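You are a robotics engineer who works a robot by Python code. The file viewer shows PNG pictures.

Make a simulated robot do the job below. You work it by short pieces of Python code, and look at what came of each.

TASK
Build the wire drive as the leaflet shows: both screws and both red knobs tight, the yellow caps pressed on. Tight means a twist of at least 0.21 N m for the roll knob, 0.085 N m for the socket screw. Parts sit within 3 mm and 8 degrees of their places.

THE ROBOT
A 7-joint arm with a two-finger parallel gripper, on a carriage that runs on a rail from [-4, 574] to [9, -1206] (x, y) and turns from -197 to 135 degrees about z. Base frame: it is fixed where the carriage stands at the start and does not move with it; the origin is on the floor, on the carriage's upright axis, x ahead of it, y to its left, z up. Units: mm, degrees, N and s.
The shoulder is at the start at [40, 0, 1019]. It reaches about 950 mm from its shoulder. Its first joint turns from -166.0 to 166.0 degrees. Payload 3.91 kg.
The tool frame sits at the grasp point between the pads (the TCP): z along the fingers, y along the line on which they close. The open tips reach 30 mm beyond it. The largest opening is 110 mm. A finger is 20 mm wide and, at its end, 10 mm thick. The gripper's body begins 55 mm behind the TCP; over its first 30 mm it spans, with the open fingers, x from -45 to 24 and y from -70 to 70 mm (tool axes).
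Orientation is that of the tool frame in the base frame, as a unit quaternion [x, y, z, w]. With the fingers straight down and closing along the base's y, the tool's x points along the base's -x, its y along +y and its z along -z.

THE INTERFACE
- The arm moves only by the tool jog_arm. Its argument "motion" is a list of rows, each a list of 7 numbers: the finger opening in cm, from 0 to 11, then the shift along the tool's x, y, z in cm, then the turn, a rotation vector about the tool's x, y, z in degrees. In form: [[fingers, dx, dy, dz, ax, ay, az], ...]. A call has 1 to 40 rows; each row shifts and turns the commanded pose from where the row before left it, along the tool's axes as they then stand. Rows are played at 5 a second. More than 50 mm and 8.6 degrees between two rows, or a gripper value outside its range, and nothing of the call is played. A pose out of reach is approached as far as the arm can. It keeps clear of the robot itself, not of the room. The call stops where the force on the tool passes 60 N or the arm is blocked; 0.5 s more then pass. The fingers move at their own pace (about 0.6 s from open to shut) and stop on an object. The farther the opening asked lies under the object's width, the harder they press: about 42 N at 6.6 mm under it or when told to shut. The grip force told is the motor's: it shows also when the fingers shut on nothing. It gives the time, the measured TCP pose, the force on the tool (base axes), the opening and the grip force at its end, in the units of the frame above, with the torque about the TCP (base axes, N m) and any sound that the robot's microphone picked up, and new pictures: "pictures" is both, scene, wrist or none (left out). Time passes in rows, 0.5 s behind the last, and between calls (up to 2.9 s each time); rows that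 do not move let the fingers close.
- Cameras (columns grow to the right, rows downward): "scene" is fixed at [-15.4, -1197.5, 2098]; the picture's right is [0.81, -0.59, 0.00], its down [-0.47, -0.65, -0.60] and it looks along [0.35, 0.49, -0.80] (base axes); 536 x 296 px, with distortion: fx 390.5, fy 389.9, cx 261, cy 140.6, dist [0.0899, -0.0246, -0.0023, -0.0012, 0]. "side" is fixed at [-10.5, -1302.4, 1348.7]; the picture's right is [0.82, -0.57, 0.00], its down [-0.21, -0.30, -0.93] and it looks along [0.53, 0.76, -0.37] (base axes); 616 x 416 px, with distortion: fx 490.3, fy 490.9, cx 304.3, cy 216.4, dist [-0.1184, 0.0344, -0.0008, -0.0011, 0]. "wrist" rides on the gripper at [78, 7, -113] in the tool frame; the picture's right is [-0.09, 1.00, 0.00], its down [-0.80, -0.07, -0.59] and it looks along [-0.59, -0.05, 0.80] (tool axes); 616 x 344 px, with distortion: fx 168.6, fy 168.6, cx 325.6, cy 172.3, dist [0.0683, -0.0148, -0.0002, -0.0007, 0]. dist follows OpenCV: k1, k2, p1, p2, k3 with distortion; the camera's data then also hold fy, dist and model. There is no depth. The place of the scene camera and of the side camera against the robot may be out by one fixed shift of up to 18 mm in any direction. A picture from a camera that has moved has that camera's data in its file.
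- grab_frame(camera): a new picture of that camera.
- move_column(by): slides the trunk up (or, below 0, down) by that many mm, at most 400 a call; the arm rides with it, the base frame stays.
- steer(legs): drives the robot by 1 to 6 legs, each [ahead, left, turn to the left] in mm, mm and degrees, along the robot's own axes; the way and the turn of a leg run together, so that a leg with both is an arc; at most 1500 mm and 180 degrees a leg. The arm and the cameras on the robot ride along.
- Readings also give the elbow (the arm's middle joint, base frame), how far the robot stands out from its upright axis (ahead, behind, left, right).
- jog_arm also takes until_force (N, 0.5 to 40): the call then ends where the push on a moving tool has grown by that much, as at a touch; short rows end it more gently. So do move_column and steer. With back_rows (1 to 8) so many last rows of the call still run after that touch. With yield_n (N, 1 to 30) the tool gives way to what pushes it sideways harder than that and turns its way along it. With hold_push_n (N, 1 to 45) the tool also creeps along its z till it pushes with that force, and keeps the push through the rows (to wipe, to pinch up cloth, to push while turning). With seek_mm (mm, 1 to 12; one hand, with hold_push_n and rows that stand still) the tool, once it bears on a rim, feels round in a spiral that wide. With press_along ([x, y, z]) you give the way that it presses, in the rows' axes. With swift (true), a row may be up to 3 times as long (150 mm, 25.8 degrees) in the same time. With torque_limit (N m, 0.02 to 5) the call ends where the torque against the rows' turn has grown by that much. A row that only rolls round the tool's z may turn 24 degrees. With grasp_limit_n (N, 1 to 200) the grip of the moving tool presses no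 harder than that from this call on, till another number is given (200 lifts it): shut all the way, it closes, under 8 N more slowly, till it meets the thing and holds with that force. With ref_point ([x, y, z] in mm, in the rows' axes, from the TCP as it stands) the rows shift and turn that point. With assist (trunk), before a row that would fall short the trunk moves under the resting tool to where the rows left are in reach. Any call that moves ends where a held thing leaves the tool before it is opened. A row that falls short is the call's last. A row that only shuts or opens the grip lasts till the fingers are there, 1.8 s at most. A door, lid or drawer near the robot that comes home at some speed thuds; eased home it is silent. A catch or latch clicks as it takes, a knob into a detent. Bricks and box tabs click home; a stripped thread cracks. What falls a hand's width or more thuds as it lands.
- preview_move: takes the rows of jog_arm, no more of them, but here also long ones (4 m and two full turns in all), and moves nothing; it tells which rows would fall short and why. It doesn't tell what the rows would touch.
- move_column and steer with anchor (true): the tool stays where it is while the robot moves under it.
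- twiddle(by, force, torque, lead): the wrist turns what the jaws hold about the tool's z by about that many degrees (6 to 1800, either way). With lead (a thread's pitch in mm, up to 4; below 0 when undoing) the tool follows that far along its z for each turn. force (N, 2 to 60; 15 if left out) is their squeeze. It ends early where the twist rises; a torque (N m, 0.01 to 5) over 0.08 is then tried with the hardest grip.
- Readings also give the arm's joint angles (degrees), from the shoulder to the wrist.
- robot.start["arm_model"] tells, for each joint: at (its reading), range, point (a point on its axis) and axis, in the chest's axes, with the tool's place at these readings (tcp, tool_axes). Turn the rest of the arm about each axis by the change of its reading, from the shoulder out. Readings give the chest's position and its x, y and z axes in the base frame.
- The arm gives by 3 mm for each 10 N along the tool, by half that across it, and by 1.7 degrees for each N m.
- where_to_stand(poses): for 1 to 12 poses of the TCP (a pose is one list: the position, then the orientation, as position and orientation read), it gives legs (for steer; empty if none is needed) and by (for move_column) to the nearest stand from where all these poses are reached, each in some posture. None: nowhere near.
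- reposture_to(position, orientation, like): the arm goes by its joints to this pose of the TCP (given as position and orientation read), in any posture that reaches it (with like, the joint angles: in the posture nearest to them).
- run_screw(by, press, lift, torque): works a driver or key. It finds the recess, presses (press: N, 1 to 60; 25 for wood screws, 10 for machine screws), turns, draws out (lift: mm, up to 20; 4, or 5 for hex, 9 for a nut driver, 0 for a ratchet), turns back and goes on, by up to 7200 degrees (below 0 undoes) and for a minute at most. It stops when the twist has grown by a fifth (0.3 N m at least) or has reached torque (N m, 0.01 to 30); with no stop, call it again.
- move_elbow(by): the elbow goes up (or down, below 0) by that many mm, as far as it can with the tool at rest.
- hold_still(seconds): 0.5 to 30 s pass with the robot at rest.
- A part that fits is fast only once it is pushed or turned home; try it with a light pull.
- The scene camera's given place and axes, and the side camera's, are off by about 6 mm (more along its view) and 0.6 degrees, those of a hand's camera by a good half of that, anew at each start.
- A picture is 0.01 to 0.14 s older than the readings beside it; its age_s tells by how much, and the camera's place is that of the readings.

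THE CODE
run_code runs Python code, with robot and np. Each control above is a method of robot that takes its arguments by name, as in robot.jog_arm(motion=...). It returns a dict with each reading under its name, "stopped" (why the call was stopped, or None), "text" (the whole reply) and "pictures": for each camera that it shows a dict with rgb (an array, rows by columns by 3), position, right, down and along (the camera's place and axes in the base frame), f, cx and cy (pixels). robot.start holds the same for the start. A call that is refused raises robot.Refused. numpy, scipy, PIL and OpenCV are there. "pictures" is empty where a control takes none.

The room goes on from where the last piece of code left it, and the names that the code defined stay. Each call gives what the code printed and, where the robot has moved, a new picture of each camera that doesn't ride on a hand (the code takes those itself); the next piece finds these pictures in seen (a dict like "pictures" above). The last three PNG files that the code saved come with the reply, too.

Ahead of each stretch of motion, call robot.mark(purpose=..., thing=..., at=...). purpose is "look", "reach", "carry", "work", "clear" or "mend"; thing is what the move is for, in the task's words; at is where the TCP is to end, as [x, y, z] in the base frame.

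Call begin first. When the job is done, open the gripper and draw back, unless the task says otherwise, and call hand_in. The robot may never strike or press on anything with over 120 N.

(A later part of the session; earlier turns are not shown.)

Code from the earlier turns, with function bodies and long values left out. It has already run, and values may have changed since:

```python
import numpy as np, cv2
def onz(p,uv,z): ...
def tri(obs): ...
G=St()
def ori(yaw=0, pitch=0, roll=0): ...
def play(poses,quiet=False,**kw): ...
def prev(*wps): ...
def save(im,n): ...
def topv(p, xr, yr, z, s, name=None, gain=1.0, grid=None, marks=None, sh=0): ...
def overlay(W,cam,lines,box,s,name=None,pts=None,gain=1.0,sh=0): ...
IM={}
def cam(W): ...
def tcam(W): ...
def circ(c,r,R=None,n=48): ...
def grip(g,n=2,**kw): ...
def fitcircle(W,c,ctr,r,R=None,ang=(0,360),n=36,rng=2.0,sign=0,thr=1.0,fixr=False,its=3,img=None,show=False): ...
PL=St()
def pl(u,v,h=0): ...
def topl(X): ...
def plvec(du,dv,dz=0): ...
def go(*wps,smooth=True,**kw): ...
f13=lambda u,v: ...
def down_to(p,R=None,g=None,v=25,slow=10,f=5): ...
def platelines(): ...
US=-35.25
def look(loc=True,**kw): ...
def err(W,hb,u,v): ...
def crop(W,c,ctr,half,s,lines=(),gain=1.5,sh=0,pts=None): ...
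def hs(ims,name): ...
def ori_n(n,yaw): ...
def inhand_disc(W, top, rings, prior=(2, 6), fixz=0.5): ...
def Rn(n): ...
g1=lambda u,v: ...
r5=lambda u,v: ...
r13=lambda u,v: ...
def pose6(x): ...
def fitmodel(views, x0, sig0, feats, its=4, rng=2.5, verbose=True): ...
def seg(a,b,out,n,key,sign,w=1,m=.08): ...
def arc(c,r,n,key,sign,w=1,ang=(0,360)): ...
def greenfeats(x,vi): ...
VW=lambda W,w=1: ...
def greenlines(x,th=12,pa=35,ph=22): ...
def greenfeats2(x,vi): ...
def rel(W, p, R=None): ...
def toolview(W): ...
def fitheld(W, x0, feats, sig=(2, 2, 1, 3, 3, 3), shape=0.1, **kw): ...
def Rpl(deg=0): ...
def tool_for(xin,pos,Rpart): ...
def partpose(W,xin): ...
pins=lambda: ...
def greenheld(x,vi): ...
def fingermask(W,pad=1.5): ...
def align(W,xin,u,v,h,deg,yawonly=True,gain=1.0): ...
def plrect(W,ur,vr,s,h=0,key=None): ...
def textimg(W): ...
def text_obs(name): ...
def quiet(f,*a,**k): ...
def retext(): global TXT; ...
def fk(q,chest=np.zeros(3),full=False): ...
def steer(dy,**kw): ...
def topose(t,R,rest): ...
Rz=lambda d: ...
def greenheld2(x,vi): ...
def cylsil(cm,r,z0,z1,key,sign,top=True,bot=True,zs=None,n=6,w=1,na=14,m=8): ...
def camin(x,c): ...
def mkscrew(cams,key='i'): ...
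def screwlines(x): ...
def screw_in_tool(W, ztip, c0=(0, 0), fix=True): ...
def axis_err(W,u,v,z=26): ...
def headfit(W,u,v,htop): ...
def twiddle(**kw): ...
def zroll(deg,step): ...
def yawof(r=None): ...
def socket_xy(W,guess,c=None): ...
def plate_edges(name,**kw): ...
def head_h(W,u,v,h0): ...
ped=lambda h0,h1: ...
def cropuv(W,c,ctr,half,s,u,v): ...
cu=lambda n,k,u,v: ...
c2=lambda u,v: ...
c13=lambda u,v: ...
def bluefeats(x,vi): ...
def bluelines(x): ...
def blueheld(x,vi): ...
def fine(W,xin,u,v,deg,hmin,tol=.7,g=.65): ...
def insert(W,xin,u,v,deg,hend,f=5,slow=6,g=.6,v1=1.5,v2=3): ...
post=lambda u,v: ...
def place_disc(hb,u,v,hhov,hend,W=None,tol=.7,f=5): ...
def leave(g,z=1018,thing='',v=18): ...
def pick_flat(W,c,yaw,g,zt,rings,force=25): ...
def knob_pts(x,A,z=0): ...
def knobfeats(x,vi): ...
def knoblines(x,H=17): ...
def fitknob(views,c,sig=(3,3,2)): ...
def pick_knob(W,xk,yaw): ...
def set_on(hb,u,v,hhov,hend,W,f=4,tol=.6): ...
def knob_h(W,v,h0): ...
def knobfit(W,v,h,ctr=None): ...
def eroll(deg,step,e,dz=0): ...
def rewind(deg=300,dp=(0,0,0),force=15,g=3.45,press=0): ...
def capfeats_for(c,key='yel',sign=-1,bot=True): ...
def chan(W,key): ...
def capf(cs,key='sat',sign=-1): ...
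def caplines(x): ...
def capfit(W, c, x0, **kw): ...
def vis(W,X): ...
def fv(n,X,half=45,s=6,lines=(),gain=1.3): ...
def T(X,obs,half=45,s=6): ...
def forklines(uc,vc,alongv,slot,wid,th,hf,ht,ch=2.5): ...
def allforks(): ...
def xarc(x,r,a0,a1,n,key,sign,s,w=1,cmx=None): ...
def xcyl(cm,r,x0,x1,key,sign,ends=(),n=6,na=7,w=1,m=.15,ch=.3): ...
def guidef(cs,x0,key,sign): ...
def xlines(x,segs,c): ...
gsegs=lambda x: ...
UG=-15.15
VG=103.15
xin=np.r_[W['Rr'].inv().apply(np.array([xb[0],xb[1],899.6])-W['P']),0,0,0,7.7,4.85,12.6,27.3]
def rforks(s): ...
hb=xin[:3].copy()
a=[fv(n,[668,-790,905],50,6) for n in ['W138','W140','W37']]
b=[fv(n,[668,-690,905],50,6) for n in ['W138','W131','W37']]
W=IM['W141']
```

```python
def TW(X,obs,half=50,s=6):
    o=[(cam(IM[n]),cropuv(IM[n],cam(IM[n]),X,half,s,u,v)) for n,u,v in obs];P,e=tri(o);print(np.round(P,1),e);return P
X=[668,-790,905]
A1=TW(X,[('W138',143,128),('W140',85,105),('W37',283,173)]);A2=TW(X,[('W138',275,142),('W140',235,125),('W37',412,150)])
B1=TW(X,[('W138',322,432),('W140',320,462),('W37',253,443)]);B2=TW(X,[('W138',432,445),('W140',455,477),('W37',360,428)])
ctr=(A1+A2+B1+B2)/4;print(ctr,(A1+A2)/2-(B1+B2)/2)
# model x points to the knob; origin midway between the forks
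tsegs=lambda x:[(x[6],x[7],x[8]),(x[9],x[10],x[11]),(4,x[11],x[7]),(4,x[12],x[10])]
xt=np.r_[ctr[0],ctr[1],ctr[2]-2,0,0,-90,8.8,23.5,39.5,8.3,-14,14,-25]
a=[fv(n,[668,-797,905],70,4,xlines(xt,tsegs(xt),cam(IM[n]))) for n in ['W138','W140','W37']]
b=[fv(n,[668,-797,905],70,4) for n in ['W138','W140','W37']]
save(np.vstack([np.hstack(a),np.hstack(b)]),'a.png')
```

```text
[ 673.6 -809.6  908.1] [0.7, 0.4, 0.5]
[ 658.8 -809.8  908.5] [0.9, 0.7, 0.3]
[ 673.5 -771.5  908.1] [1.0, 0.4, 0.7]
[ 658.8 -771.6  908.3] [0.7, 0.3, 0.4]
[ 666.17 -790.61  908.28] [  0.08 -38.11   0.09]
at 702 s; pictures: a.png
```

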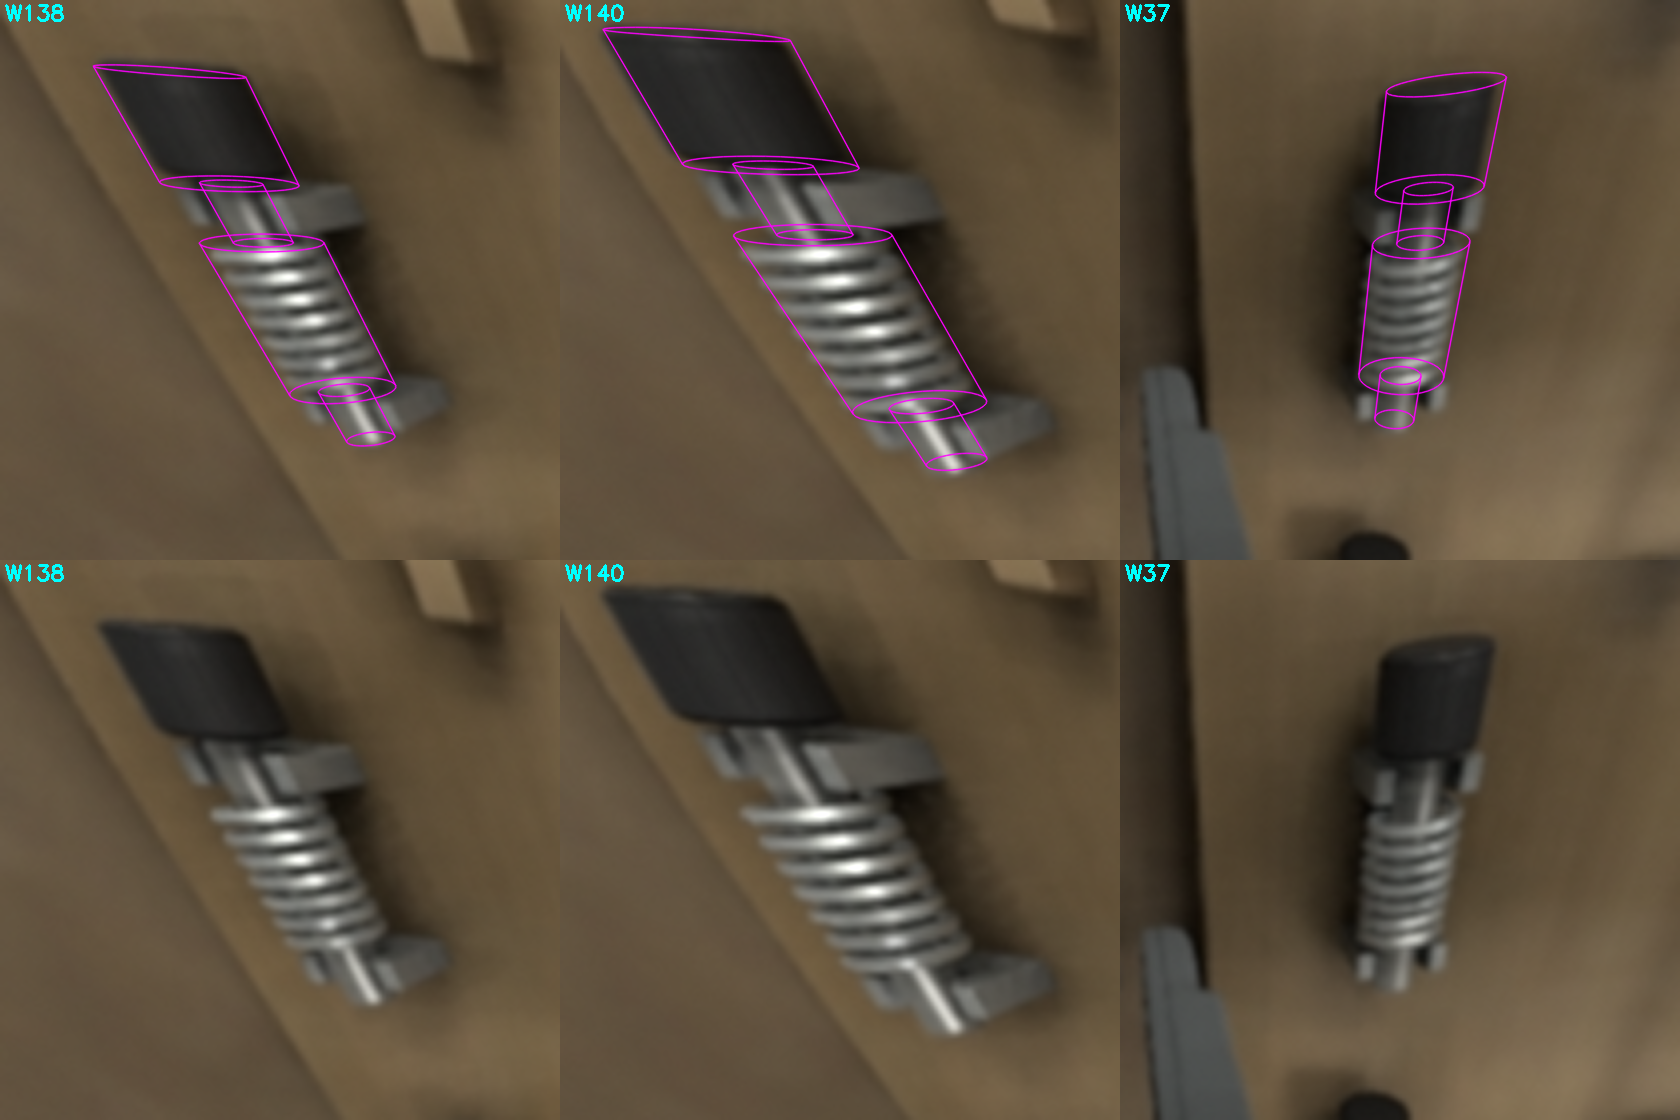

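```python
P,e=tri([(cam(IM['W133']),np.array([264,120.])),(cam(IM['W125']),np.array([444.3,111.8])),(cam(IM['W117']),np.array([358.7,141.7])),(cam(IM['W106']),np.array([251,97.7]))]);print(topl(P),e)
P,e=tri([(cam(IM['W133']),np.array([256.5,131.])),(cam(IM['W117']),np.array([369.3,142.5])),(cam(IM['W106']),np.array([238.3,94.5]))]);print('arm corner',topl(P),e)
xt1=xt.copy();xt1[1]=-690.6
save(fv('W138',xt1[:3],50,7,xlines(xt1,tsegs(xt1),cam(IM['W138']))),'a.png')
for p in [[666.2,-790.6,931],[666.2,-690.6,931]]:
    print(np.hypot(p[0]-44,p[1]+467))
```

```text
[39.98 73.91 15.81] [0.2, 0.1, 0.3, 0.1]
arm corner [50.75 84.02 11.91] [1.8, 0.7, 1.4]
701.3200410654183
661.1579236460833
at 702 s; pictures: a.png
```

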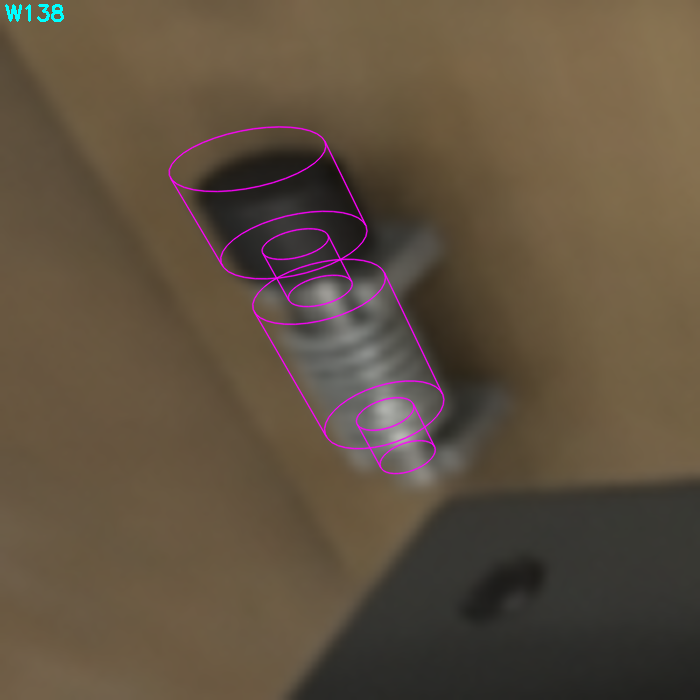

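```python
w0=leave(2.2,1020,'brass guide')
wps=[dict(p=[G.p[0],G.p[1],1012],v=16),dict(p=[480,-330,1028],R=ori(88),g=2.7),dict(p=[660,-672,992],R=ori(90)),dict(p=[666.2,-685,956],R=ori(90),v=20)]
prev(*wps)
robot.mark(purpose='reach',thing='first tensioner',at=[666,-685,931])
r=go(*wps)
W=look(False);c=cam(W);xt1[1]=-685
def tensf(cs,x0,sign=1,key='i'):
    cm0=[camin(np.array(x0,float),c) for c in cs]
    def f(x,vi):
        cm=camin(x,cs[vi]);c0=cm0[vi][0]
        F=xcyl(cm,x[6],x[7],x[8],key,sign,[(1,None,c0>x0[8]),(-1,None,c0<x0[7])],n=7,na=9,ch=.4)
        return F+xcyl(cm,x[9],x[10],x[11],key,-1,[],n=10,w=.5,m=.1)
    return f
x=fitmodel([VW(W)],xt1,[3,3,.1,.01,.1,1,.2,.2,.2,.3,.01,.01,.01],tensf([c],xt1),its=5,rng=3)
hs([crop(W,c,x[:3]+[0,-10,0],55,7,gain=1.5),crop(W,c,x[:3]+[0,-10,0],55,7,xlines(x,tsegs(x),c),gain=1.5)],'a.png')
```

```text
t 702.6 pos [ 438.2 -223.2  974.2] cmd-err [-0.1 -0.1  0. ] rot-err [0. 0. 0.] F [0.4, -0.2, 0.6] T [0.01, -0.01, -0.02] open 21.6 grip 0.0 stopped None
   J [-44.5, 18.7, -16.2, 109.5, 6.0, 52.7, -60.3] trunk [-465.0, 125.0]
   > mean force: [0.3, -0.17, 0.19]
   > joints allow a turn about the tool's z of: [280.0, -120.0]
18 every row is in reach
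t 707.0 pos [ 665.9 -689.   955.8] cmd-err [-0.3 -4.  -0.2] rot-err [ 0.08 -0.08  0.16] F [0.0, -0.2, -0.6] T [-0.02, -0.01, 0.01] open 26.7 grip 0.1 stopped None
   J [9.5, 49.7, -22.0, 61.4, 17.6, 71.8, -119.1] trunk [-465.0, 125.0]
   > joints allow a turn about the tool's z of: [310.0, -60.0]
fit [ 666.63 -686.34  906.28   -0.     -0.01  -89.31    8.78   23.29   39.71    8.08  -14.     14.    -25.  ] 
  sd [0.14 0.17 0.1  0.01 0.1  0.28 0.07 0.16 0.16 0.14 0.01 0.01 0.01] N 48 med 0.07
at 707 s; pictures: scene, side, a.png
```

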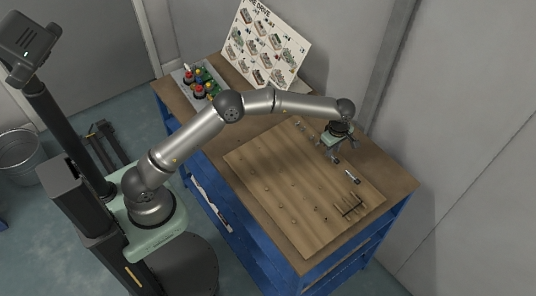

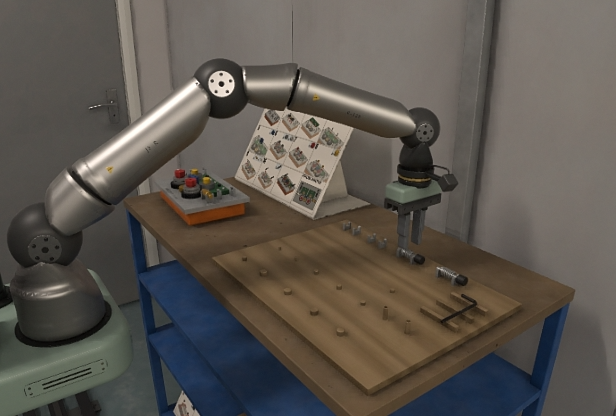

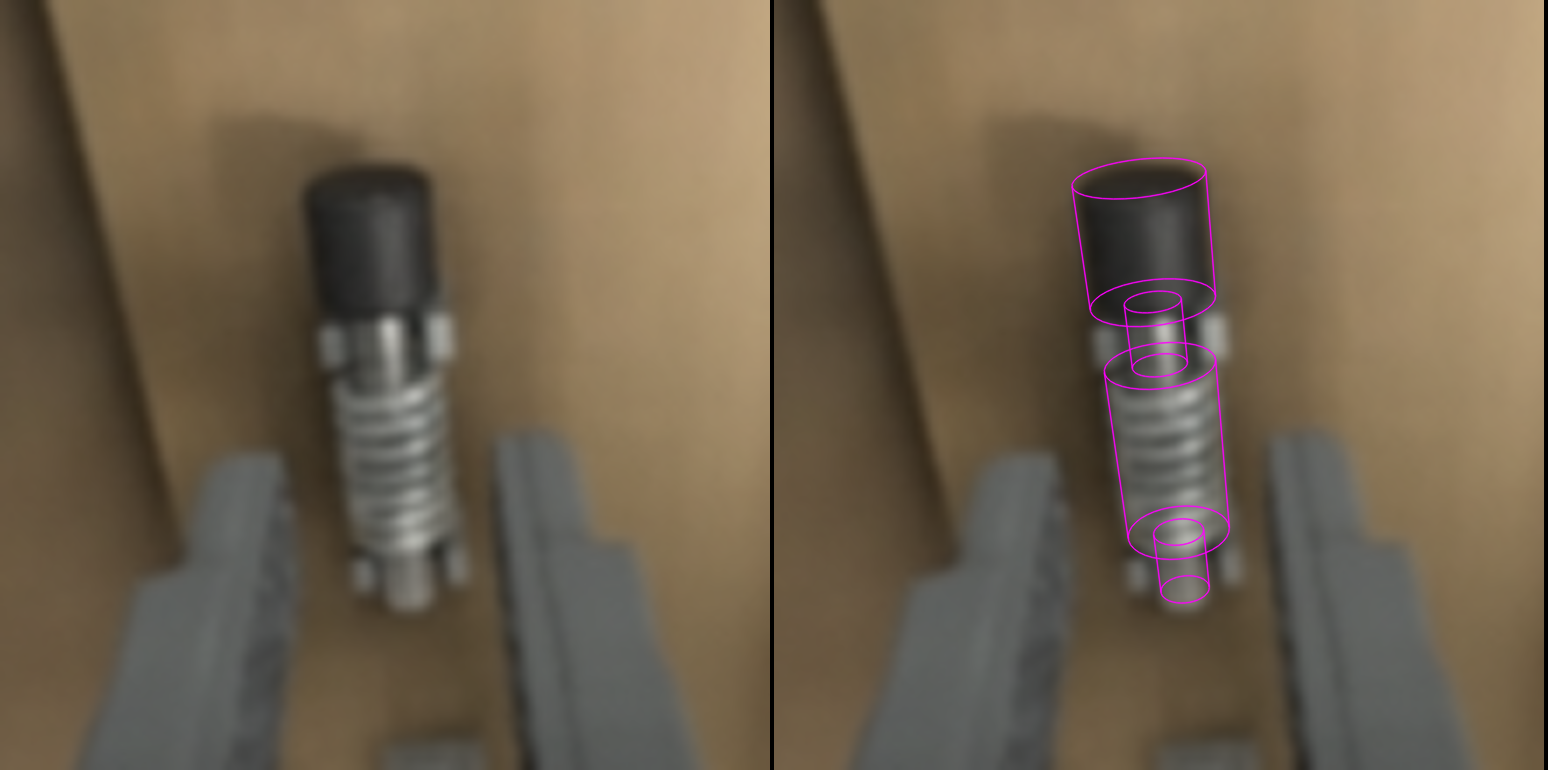

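```python
pr=np.array([onz(c,cropuv(W,c,x[:3]+[0,-10,0],55,7,u,v),908.3) for u,v in[(333,345),(440,337),(365,573),(456,566)]]);print(pr,pr.mean(0))
xt1=x.copy()
p_,R_=rel(W,[xt1[0],xt1[1]-.5,930.3],ori(90.2));p_=G.p+(p_-G.p)*[.8,.8,1]
r=down_to(p_,R_,v=11,slow=9,g=2.7);assert not r['stopped']
r=grip(0,3,grasp_limit_n=25);Wg=W=look(False);assert 13<r['opening']<19;c=cam(W)
x=fitmodel([VW(W)],xt1,[2,2,.1,.01,.1,1,.05,.05,.05,.3,.01,.01,.01],tensf([c],xt1),its=5,rng=3)
xin=np.r_[W['Rr'].inv().apply(x[:3]-W['P']),0,0,0,x[6:]];print(xin,W['Rr'].inv().apply(pose6(x)[1].apply([1,0,0])))
hs([crop(W,c,x[:3]+[0,-10,0],60,6,gain=1.5),crop(W,c,x[:3]+[0,-10,0],60,6,xlines(x,tsegs(x),c),gain=1.5)],'a.png')
```

```text
[[ 673.78 -704.7   908.3 ]
 [ 658.66 -704.61  908.3 ]
 [ 673.31 -666.33  908.3 ]
 [ 658.61 -666.43  908.3 ]] [ 666.09 -685.52  908.3 ]
t 708.8 pos [ 663.7 -684.2  929.2] cmd-err [-2.27  1.52 -0.85] rot-err [ 0.15 -0.11  0.05] F [-0.2, 0.1, 0.3] T [-0.02, 0.0, -0.02] open 26.7 grip 0.0 stopped None
   J [9.3, 50.7, -21.4, 63.8, 17.7, 68.5, -119.2] trunk [-465.0, 125.0]
   > joints allow a turn about the tool's z of: [310.0, -70.0]
t 710.2 pos [ 663.7 -684.2  929. ] cmd-err [-2.27  1.52 -1.05] rot-err [ 0.15 -0.11  0.05] F [0.8, -0.2, 0.5] T [-0.02, -0.04, 0.02] open 15.4 grip 23.3 stopped None
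   J [9.3, 50.7, -21.4, 63.7, 17.7, 68.5, -119.2] trunk [-465.0, 125.0]
   > mean force: [-0.14, -0.08, -0.11]
   > joints allow a turn about the tool's z of: [310.0, -70.0]
fit [ 664.56 -686.58  906.27    0.      0.    -89.51    8.73   23.3    39.7     8.08  -14.     14.    -25.  ] 
  sd [0.4  0.09 0.1  0.01 0.1  0.7  0.04 0.05 0.05 0.3  0.01 0.01 0.01] N 30 med 0.11
[  1.26   0.11  23.22   0.     0.     0.     8.73  23.3   39.7    8.08 -14.    14.   -25.  ] [ 1.   -0.01 -0.  ]
at 710 s; pictures: scene, side, a.png
```

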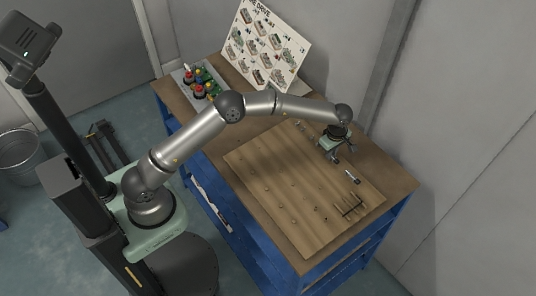

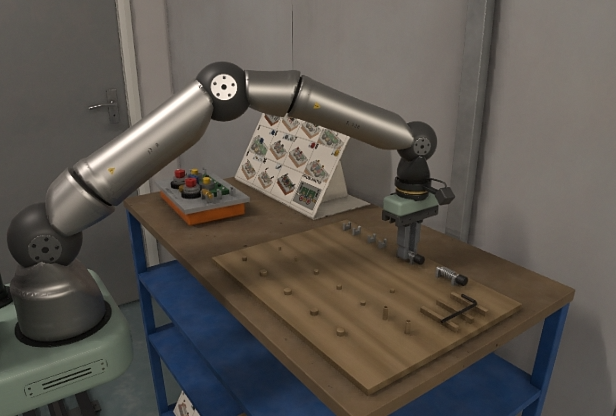

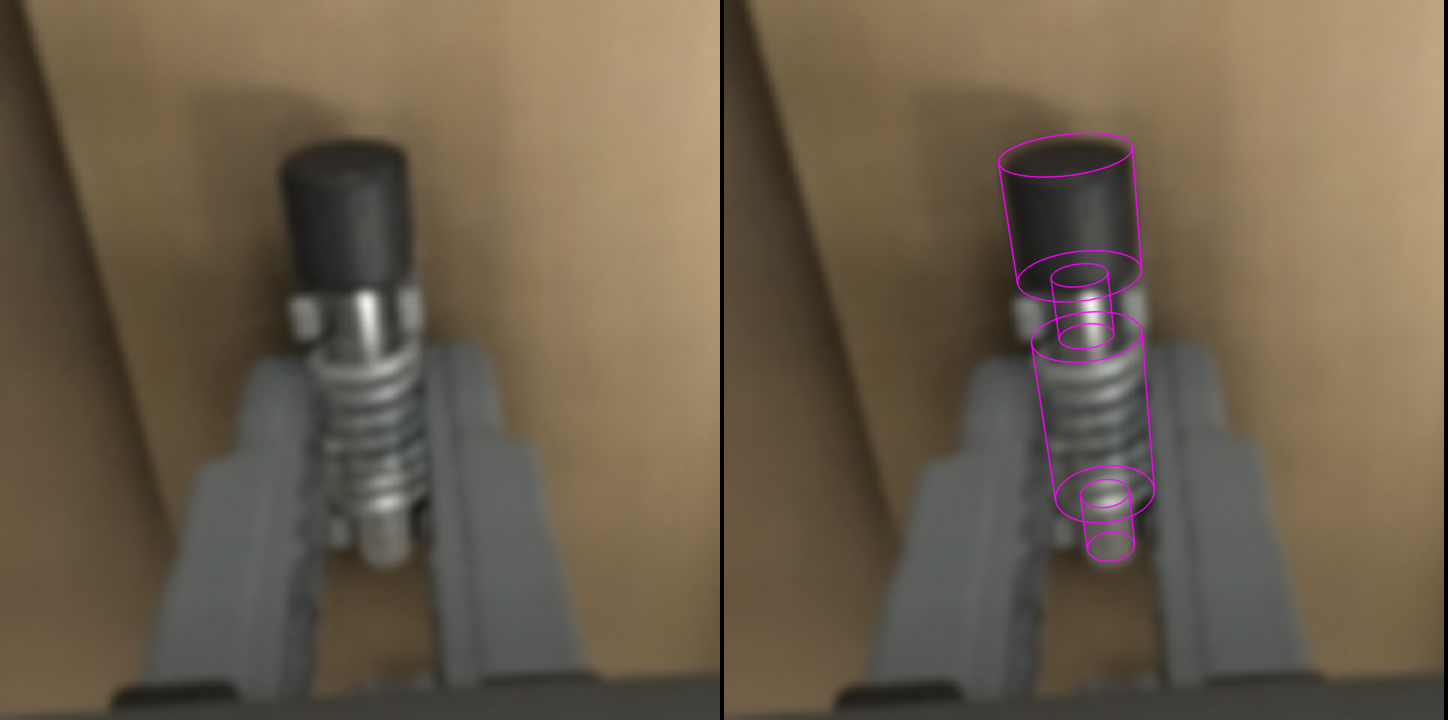

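```python
pr=np.array([onz(c,cropuv(W,c,x[:3]+[0,-10,0],60,6,u,v),908.3) for u,v in[(305,317),(410,308),(338,532),(427,525)]]);fc=W['Rr'].inv().apply(pr.mean(0)-W['P']);print('fork centre in tool',fc)
hb=np.array([.5*(fc[0]+xin[0]-.8),0,xin[2]]);print(hb)
UT=34.7;VT=104.1
Rk=ori(PL.x[3]+180);tg=pl(UT,VT,44)-Rk.apply(hb)
robot.mark(purpose='carry',thing='first tensioner',at=[round(float(a)) for a in tg-[0,0,23]])
wps=[dict(p=G.p+[0,0,12],v=7),dict(p=G.p+[0,0,45],v=20),dict(p=[560,-520,1032],R=ori(112)),dict(p=[500,-330,1036],R=ori(140)),dict(p=[tg[0]-2,tg[1]-30,1032],R=Rk),dict(p=tg,R=Rk,v=20)]
prev(*wps);r=go(*wps)
W=look();err(W,hb,UT,VT)
hs([crop(W,tcam(W),hb+[8,0,0],60,6,l,gain=1.3) for l in ((),xlines(xin,tsegs(xin),tcam(W)))],'a.png')
save(overlay(W,cam(W),rforks(1),(0,0,616,344),2.5,gain=1.2),'b.png')
```

```text
fork centre in tool [ 0.66 -0.05 21.18]
[ 0.56  0.   23.22]
24 every row is in reach
t 715.9 pos [501.9 -19.4 999.5] cmd-err [1.22 0.72 2.61] rot-err [ 0.12  0.11 -0.23] F [-0.2, 0.2, 0.6] T [0.03, -0.03, -0.02] open 15.4 grip 23.4 stopped None
   J [-41.1, 42.6, 4.4, 64.8, -3.0, 72.7, -130.5] trunk [-465.0, 125.0]
   > joints allow a turn about the tool's z of: [330.0, -50.0]
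W147 {(0, -1): 4, (1, 1): 7, (1, -1): 20}
W147 fix [ 0.12  0.52 -0.3   0.09  0.01  0.04] med 0.05 true [502.61 -19.15 999.36] true-cmd [1.53 0.72 1.6 ] [ 0.12  0.07 -0.03]
  held pt in plate frame [ 36.53 105.24  46.46] off [1.83 1.14]
at 716 s; pictures: scene, side, a.png, b.png
```

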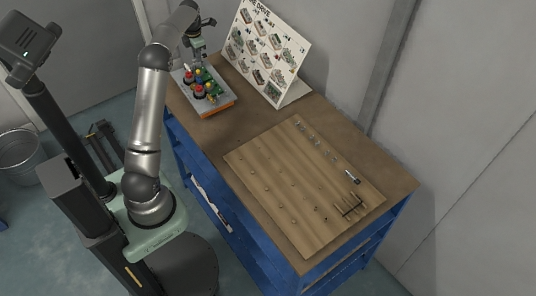

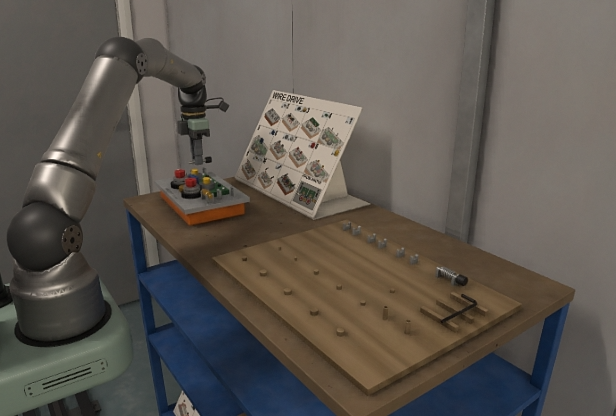

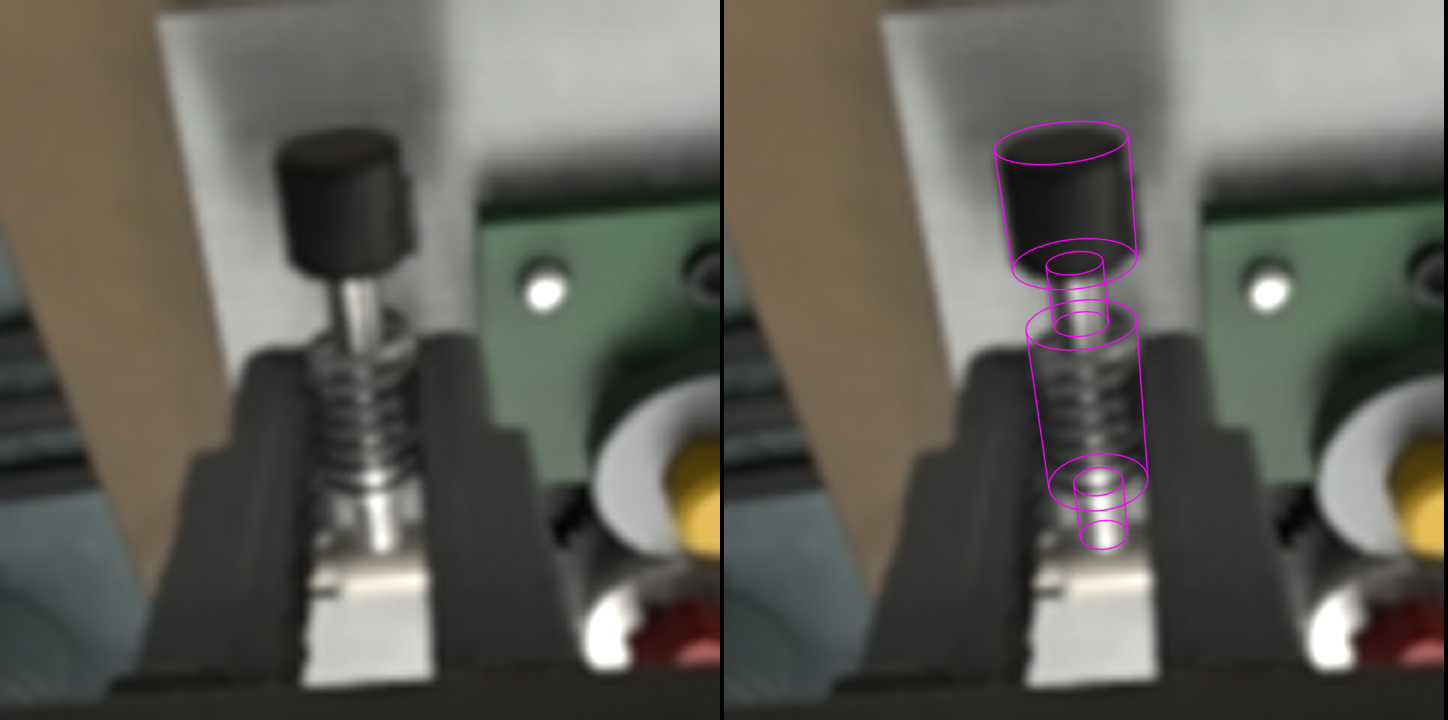

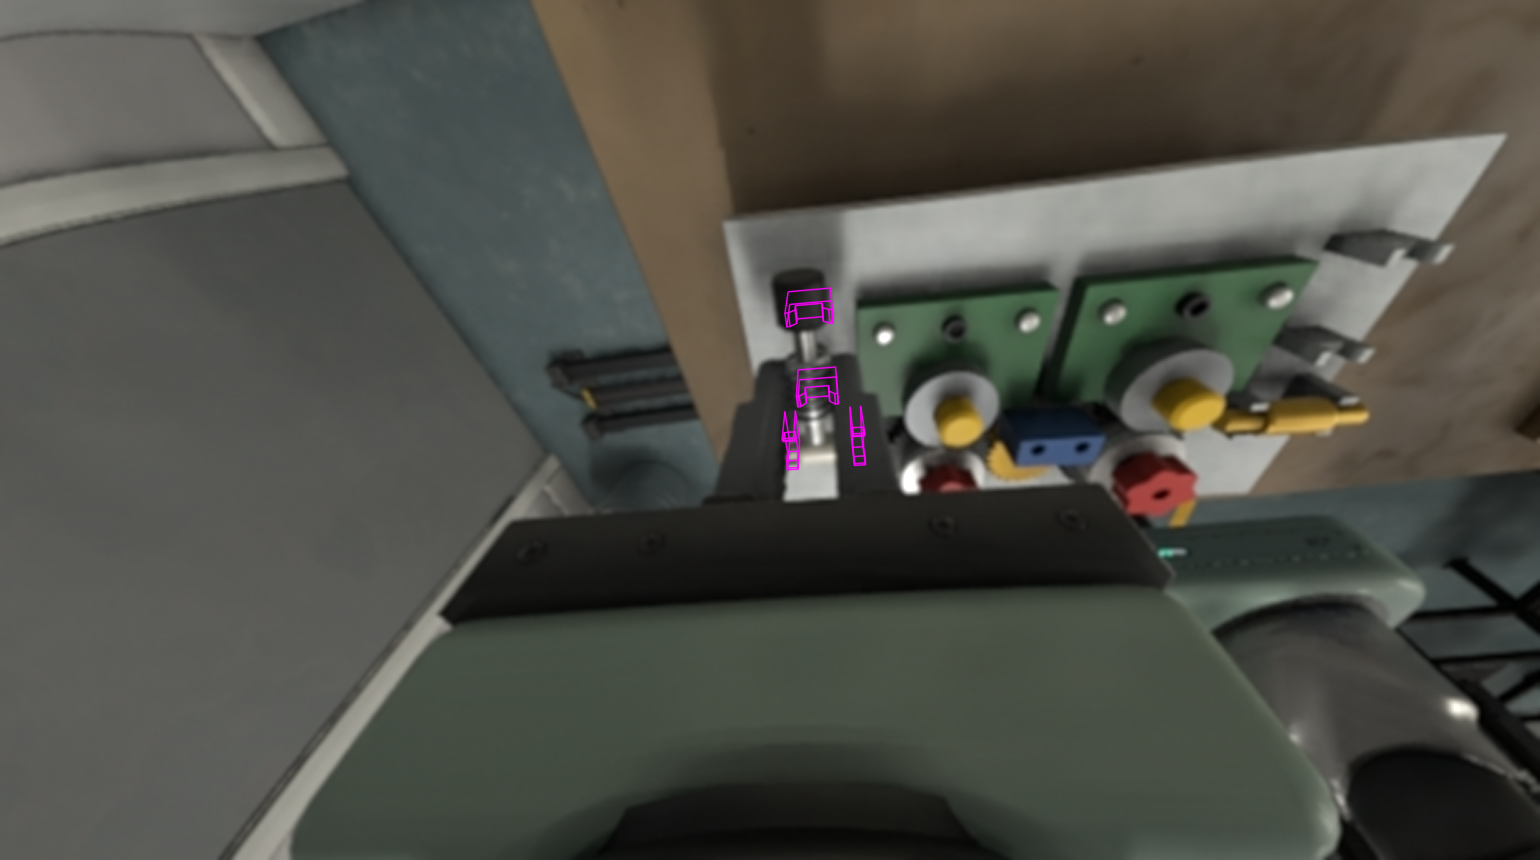

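```python
def edgeL():
    a,b=PL.x[4:6];f=lambda p,q:np.array([pl(*(np.array(p)+(np.array(q)-p)*t),0) for t in np.linspace(0,1,30)])
    return [f((a,-b),(a,b)),f((a,b),(-a*.2,b)),f((a,-b),(-a*.5,-b))]
pins=[circ(pl(40,v,15.8),3) for v in(73.9,-73.9)]
Lc=edgeL()+pins+rforks(-1)+[circ(pl(US,-45,43.1),3.3)]
hs([overlay(W,cam(W),Lc,(275,70,375,160),7,gain=1.2),overlay(W,cam(W),Lc,(450,45,616,210),5,gain=1.2)],'a.png')
```

```text
at 716 s; pictures: a.png
```

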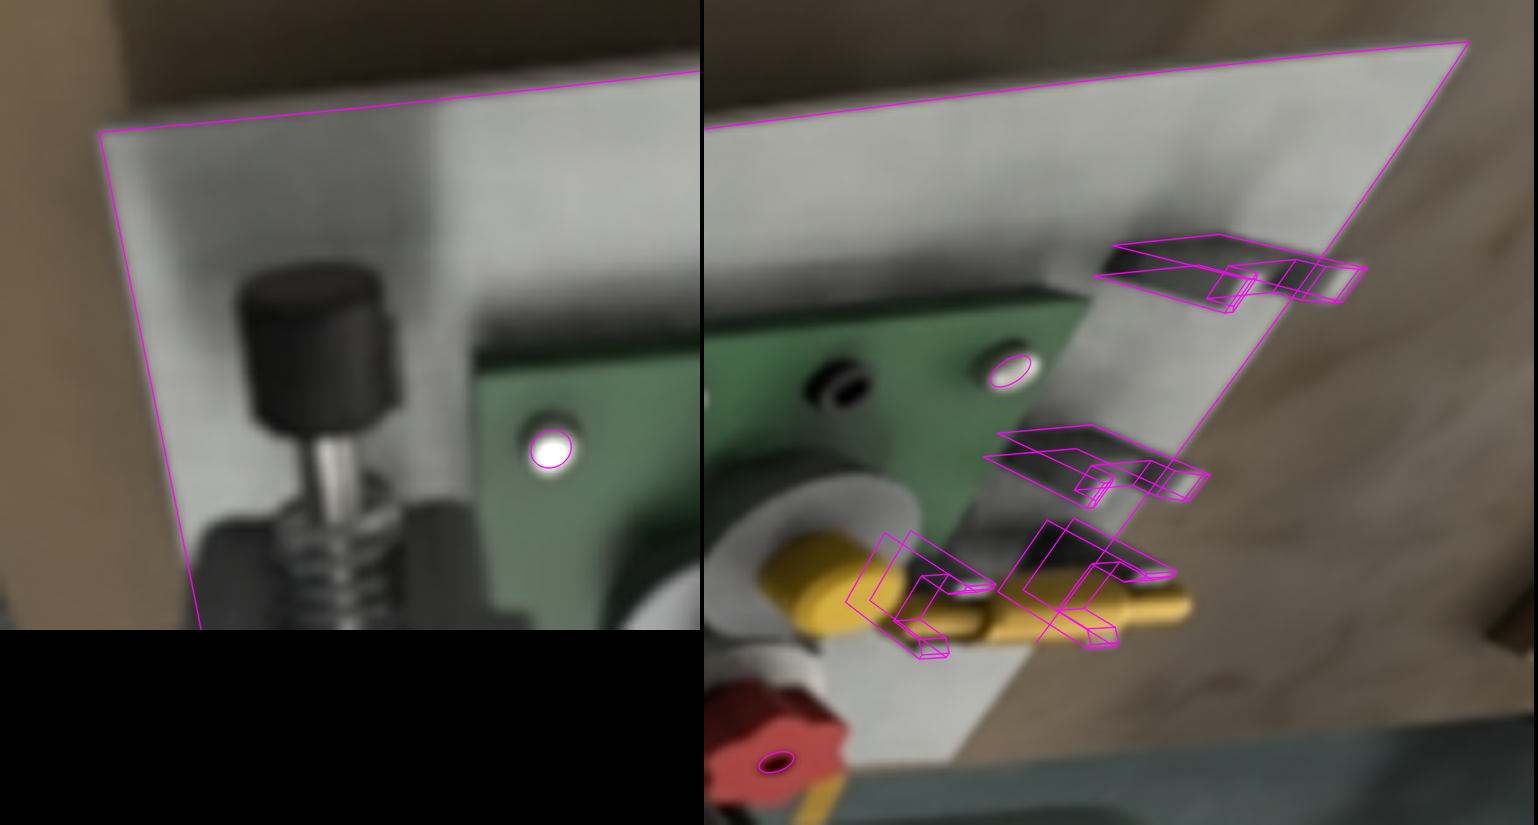

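```python
look0=look
PINV=[73.9]
def look(loc=True,**kw):
    W=look0(loc,**kw)
    if loc and PINV:
        c=cam(W);X=pl(40,PINV[0],15.8);cc,rr=quiet(fitcircle,W,c,X,3.0,sign=-1,thr=.3,img=chan(W,'R'),rng=2.5);d=topl(cc)-topl(X);print('   pin off',d[:2],'r %.1f'%rr)
        if abs(d[0])<2 and 2<rr<4.5: W['P']=W['P']-plvec(.5*d[0],0)
    return W
W,r=set_on(hb,UT,VT,31,18.3,W,f=3)
hs([crop(W,tcam(W),hb+[8,0,0],60,6,l,gain=1.4) for l in ((),xlines(xin,tsegs(xin),tcam(W)))],'a.png')
```

```text
held pt in plate frame [ 36.53 105.24  46.46] off [1.83 1.14]
t 717.0 pos [500.3 -20.5 984.1] cmd-err [0.73 0.2  0.3 ] rot-err [ 0.08  0.07 -0.16] F [-0.1, -0.1, -0.5] T [-0.03, -0.01, -0.02] open 15.4 grip 23.7 stopped None
   J [-42.1, 42.7, 2.5, 66.9, -1.6, 70.5, -131.2] trunk [-465.0, 125.0]
   > joints allow a turn about the tool's z of: [330.0, -50.0]
W148 {(0, -1): 5, (1, 1): 7, (1, -1): 19}
W148 fix [ 0.14  0.36 -0.04  0.04 -0.01  0.04] med 0.07 true [501.14 -20.46 984.26] true-cmd [1.57 0.24 0.47] [ 0.08  0.08 -0.05]
   pin off [-0.54 -0.05] r 2.2
  held pt in plate frame [ 35.4  103.83  31.37] off [ 0.7  -0.27]
t 717.5 pos [499.6 -20.  983.8] cmd-err [0.47 0.5  1.37] rot-err [ 0.08  0.07 -0.16] F [0.7, -1.0, 0.0] T [0.01, 0.01, -0.01] open 15.4 grip 22.8 stopped None
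   J [-42.2, 42.7, 2.5, 66.9, -1.7, 70.4, -131.1] trunk [-465.0, 125.0]
   > joints allow a turn about the tool's z of: [330.0, -50.0]
W149 {(0, -1): 5, (1, 1): 7, (1, -1): 17}
W149 fix [0.26 0.33 0.05 0.03 0.   0.08] med 0.09 true [500.07 -19.94 984.11] true-cmd [0.94 0.55 1.68] [ 0.09  0.06 -0.01]
   pin off [-0.79 -0.03] r 2.1
  held pt in plate frame [ 34.43 104.29  31.22] off [-0.27  0.19]
t 719.4 pos [500.  -20.8 975.1] cmd-err [ 0.72 -0.18  5.59] rot-err [ 0.08  0.07 -0.16] F [1.0, -0.2, -0.9] T [-0.03, -0.04, 0.01] open 15.4 grip 23.2 stopped stopped in row 7: the force on the tool changed by as much as was asked; the commanded pose now lies on the row's line, as far along as the tool got
   J [-42.1, 43.0, 2.6, 67.6, -1.8, 69.4, -131.0] trunk [-465.0, 125.0]
   > joints allow a turn about the tool's z of: [330.0, -50.0]
   > stopped in row 7: the force on the tool changed by as much as was asked; the commanded pose now lies on the row's line, as far along as the tool got
W150 {(0, -1): 4, (1, 1): 7, (1, -1): 15}
W150 fix [ 0.26  0.72  0.67 -0.04 -0.01  0.06] med 0.08 true [500.6  -20.09 975.72] true-cmd [0.6  0.71 0.62] [-0.03 -0.04  0.15]
   pin off [-0.36  0.  ] r 2.2
  held pt in plate frame [ 34.77 104.15  22.82] off [0.07 0.05]
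at 719 s; pictures: scene, side, a.png
```

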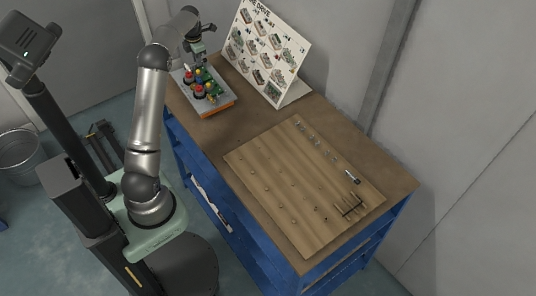

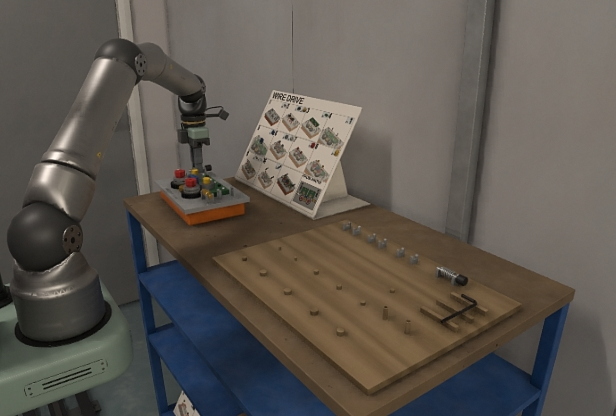

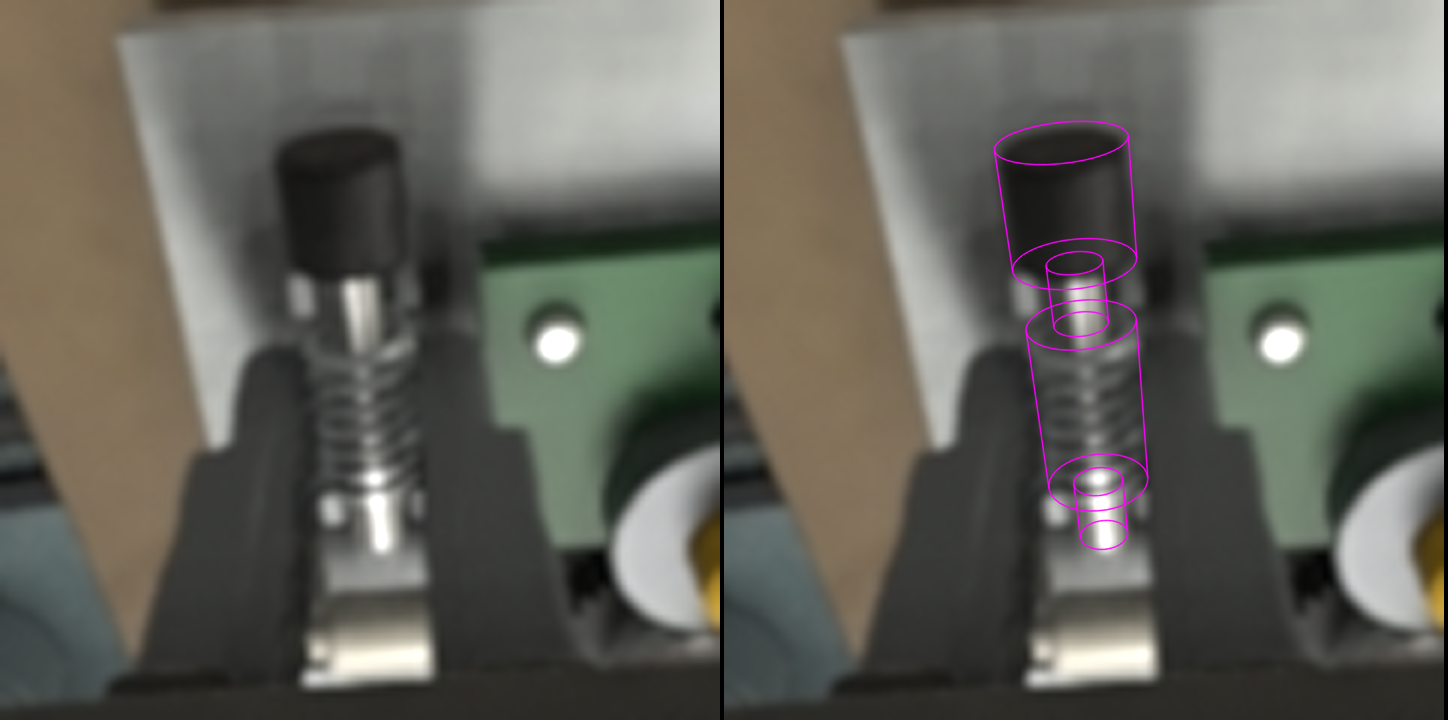

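```python
r=play([(G.p+[-.4,0,-.9*(i+1)],G.R,0) for i in range(4)]+[(G.p+[-.4,0,-3.6],G.R,0)]*2,until_force=6)
W=look();err(W,hb,UT,VT)
hs([crop(W,tcam(W),hb+[8,0,0],60,6,l,gain=1.4) for l in ((),xlines(xin,tsegs(xin),tcam(W)))],'a.png')
```

```text
t 720.8 pos [498.8 -19.4 973.7] cmd-err [-0.8  1.4  2.2] rot-err [ 0.11 -0.12 -0.  ] F [0.7, -0.4, 4.1] T [-0.01, -0.01, 0.0] open 15.4 grip 23.1 stopped None
   J [-42.1, 43.2, 2.7, 67.7, -1.8, 69.1, -131.0] trunk [-465.0, 125.0]
   > mean force: [0.72, 0.06, 4.39]
   > joints allow a turn about the tool's z of: [330.0, -50.0]
W151 {(0, -1): 4, (1, 1): 7, (1, -1): 15}
W151 fix [ 0.44 -0.09  0.19 -0.04 -0.05  0.05] med 0.09 true [500.45 -19.59 974.15] true-cmd [0.85 1.21 2.65] [ 0.01 -0.12  0.12]
   pin off [-0.47  0.04] r 2.2
  held pt in plate frame [ 34.68 104.66  21.26] off [-0.02  0.56]
at 721 s; pictures: scene, side, a.png
```

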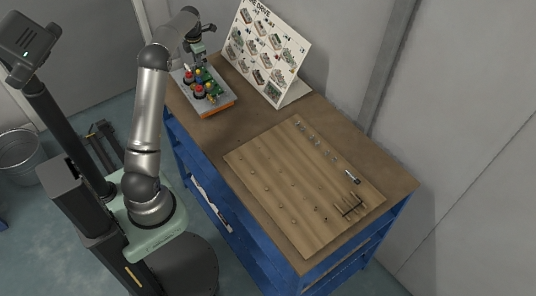

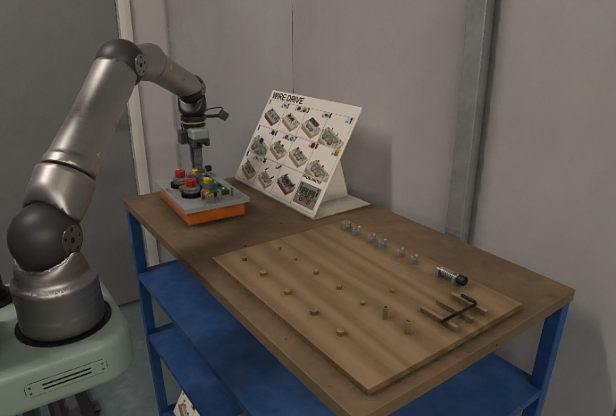

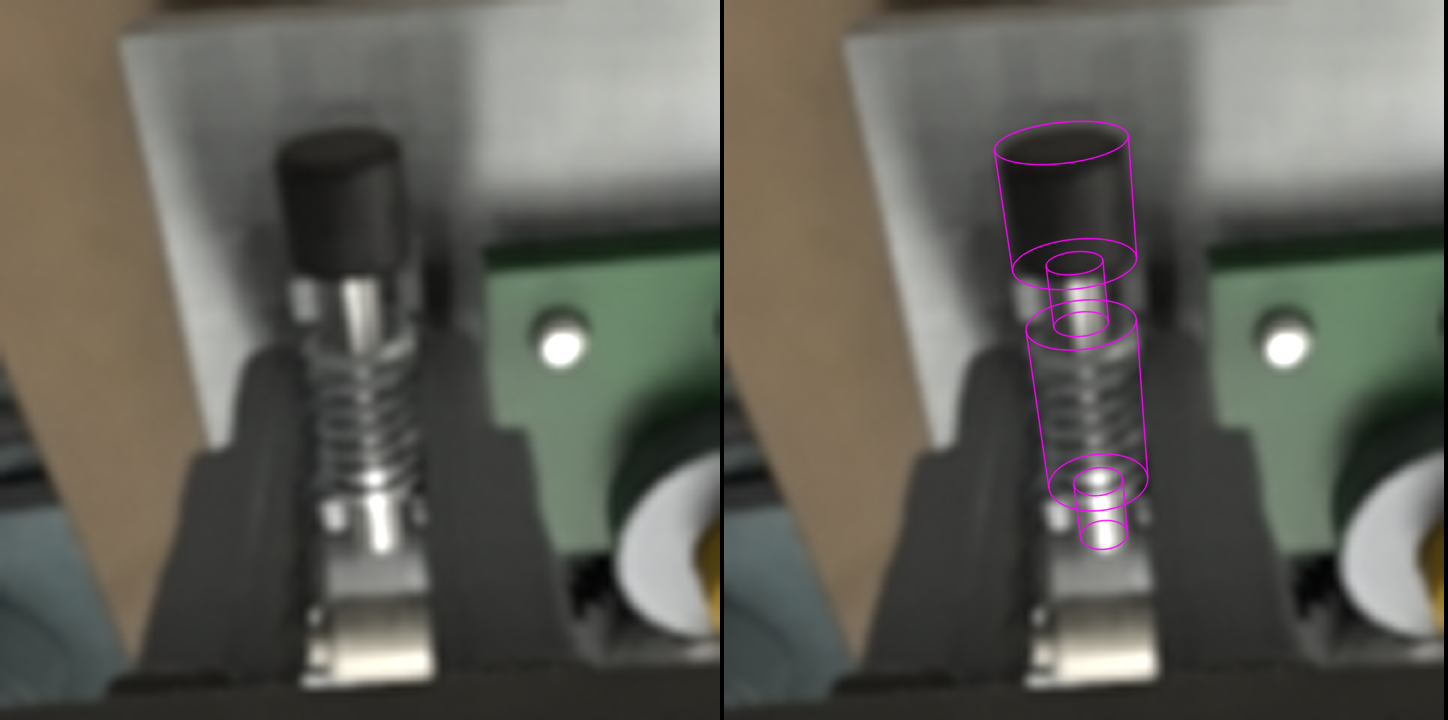

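```python
robot.mark(purpose='clear',thing='first tensioner',at=[round(G.p[0]),round(G.p[1]),1020])
r=play([(G.p+[0,0,1.8],G.R,2.3),(G.p+[0,0,1.8],G.R,2.3)])
wps=[dict(p=[G.p[0],G.p[1],1012],v=16),dict(p=[505,-110,1038],R=ori(168),g=2.7),dict(p=[540,-400,1036],R=ori(132)),dict(p=[660,-777,992],R=ori(90)),dict(p=[666.2,-790,956],R=ori(90),v=20)]
prev(*wps)
robot.mark(purpose='reach',thing='second tensioner',at=[666,-791,930])
r=go(*wps)
W=look(False);c=cam(W);xt2=xt1.copy();xt2[:2]=[666.2,-791.2]
x=fitmodel([VW(W)],xt2,[3,3,.1,.01,.1,1,.05,.05,.05,.3,.01,.01,.01],tensf([c],xt2),its=5,rng=3)
hs([crop(W,c,x[:3]+[0,-10,0],55,7,gain=1.5),crop(W,c,x[:3]+[0,-10,0],55,7,xlines(x,tsegs(x),c),gain=1.5)],'a.png')
```

```text
t 721.6 pos [498.3 -19.4 973.3] cmd-err [-1.3  1.4  0. ] rot-err [ 0.11 -0.12 -0.  ] F [0.7, 0.3, 0.1] T [0.02, 0.0, 0.01] open 22.9 grip 0.0 stopped None
   J [-42.1, 43.1, 2.7, 67.8, -1.8, 69.1, -130.9] trunk [-465.0, 125.0]
   > joints allow a turn about the tool's z of: [330.0, -50.0]
25 every row is in reach
t 727.5 pos [ 666.2 -789.6  956.4] cmd-err [0.  0.4 0.4] rot-err [-0.16  0.    0.4 ] F [-0.2, 0.3, 0.8] T [0.0, 0.01, 0.01] open 27.1 grip 0.0 stopped None
   J [20.8, 58.7, -20.6, 42.9, 17.7, 80.5, -124.5] trunk [-465.0, 125.0]
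   > joints allow a turn about the tool's z of: [310.0, -50.0]
fit [ 666.4  -791.69  906.28   -0.     -0.01  -89.42    8.78   23.29   39.72    7.85  -14.     14.    -25.  ] 
  sd [0.15 0.09 0.1  0.01 0.1  0.3  0.04 0.05 0.05 0.14 0.01 0.01 0.01] N 47 med 0.09
at 727 s; pictures: scene, side, a.png
```

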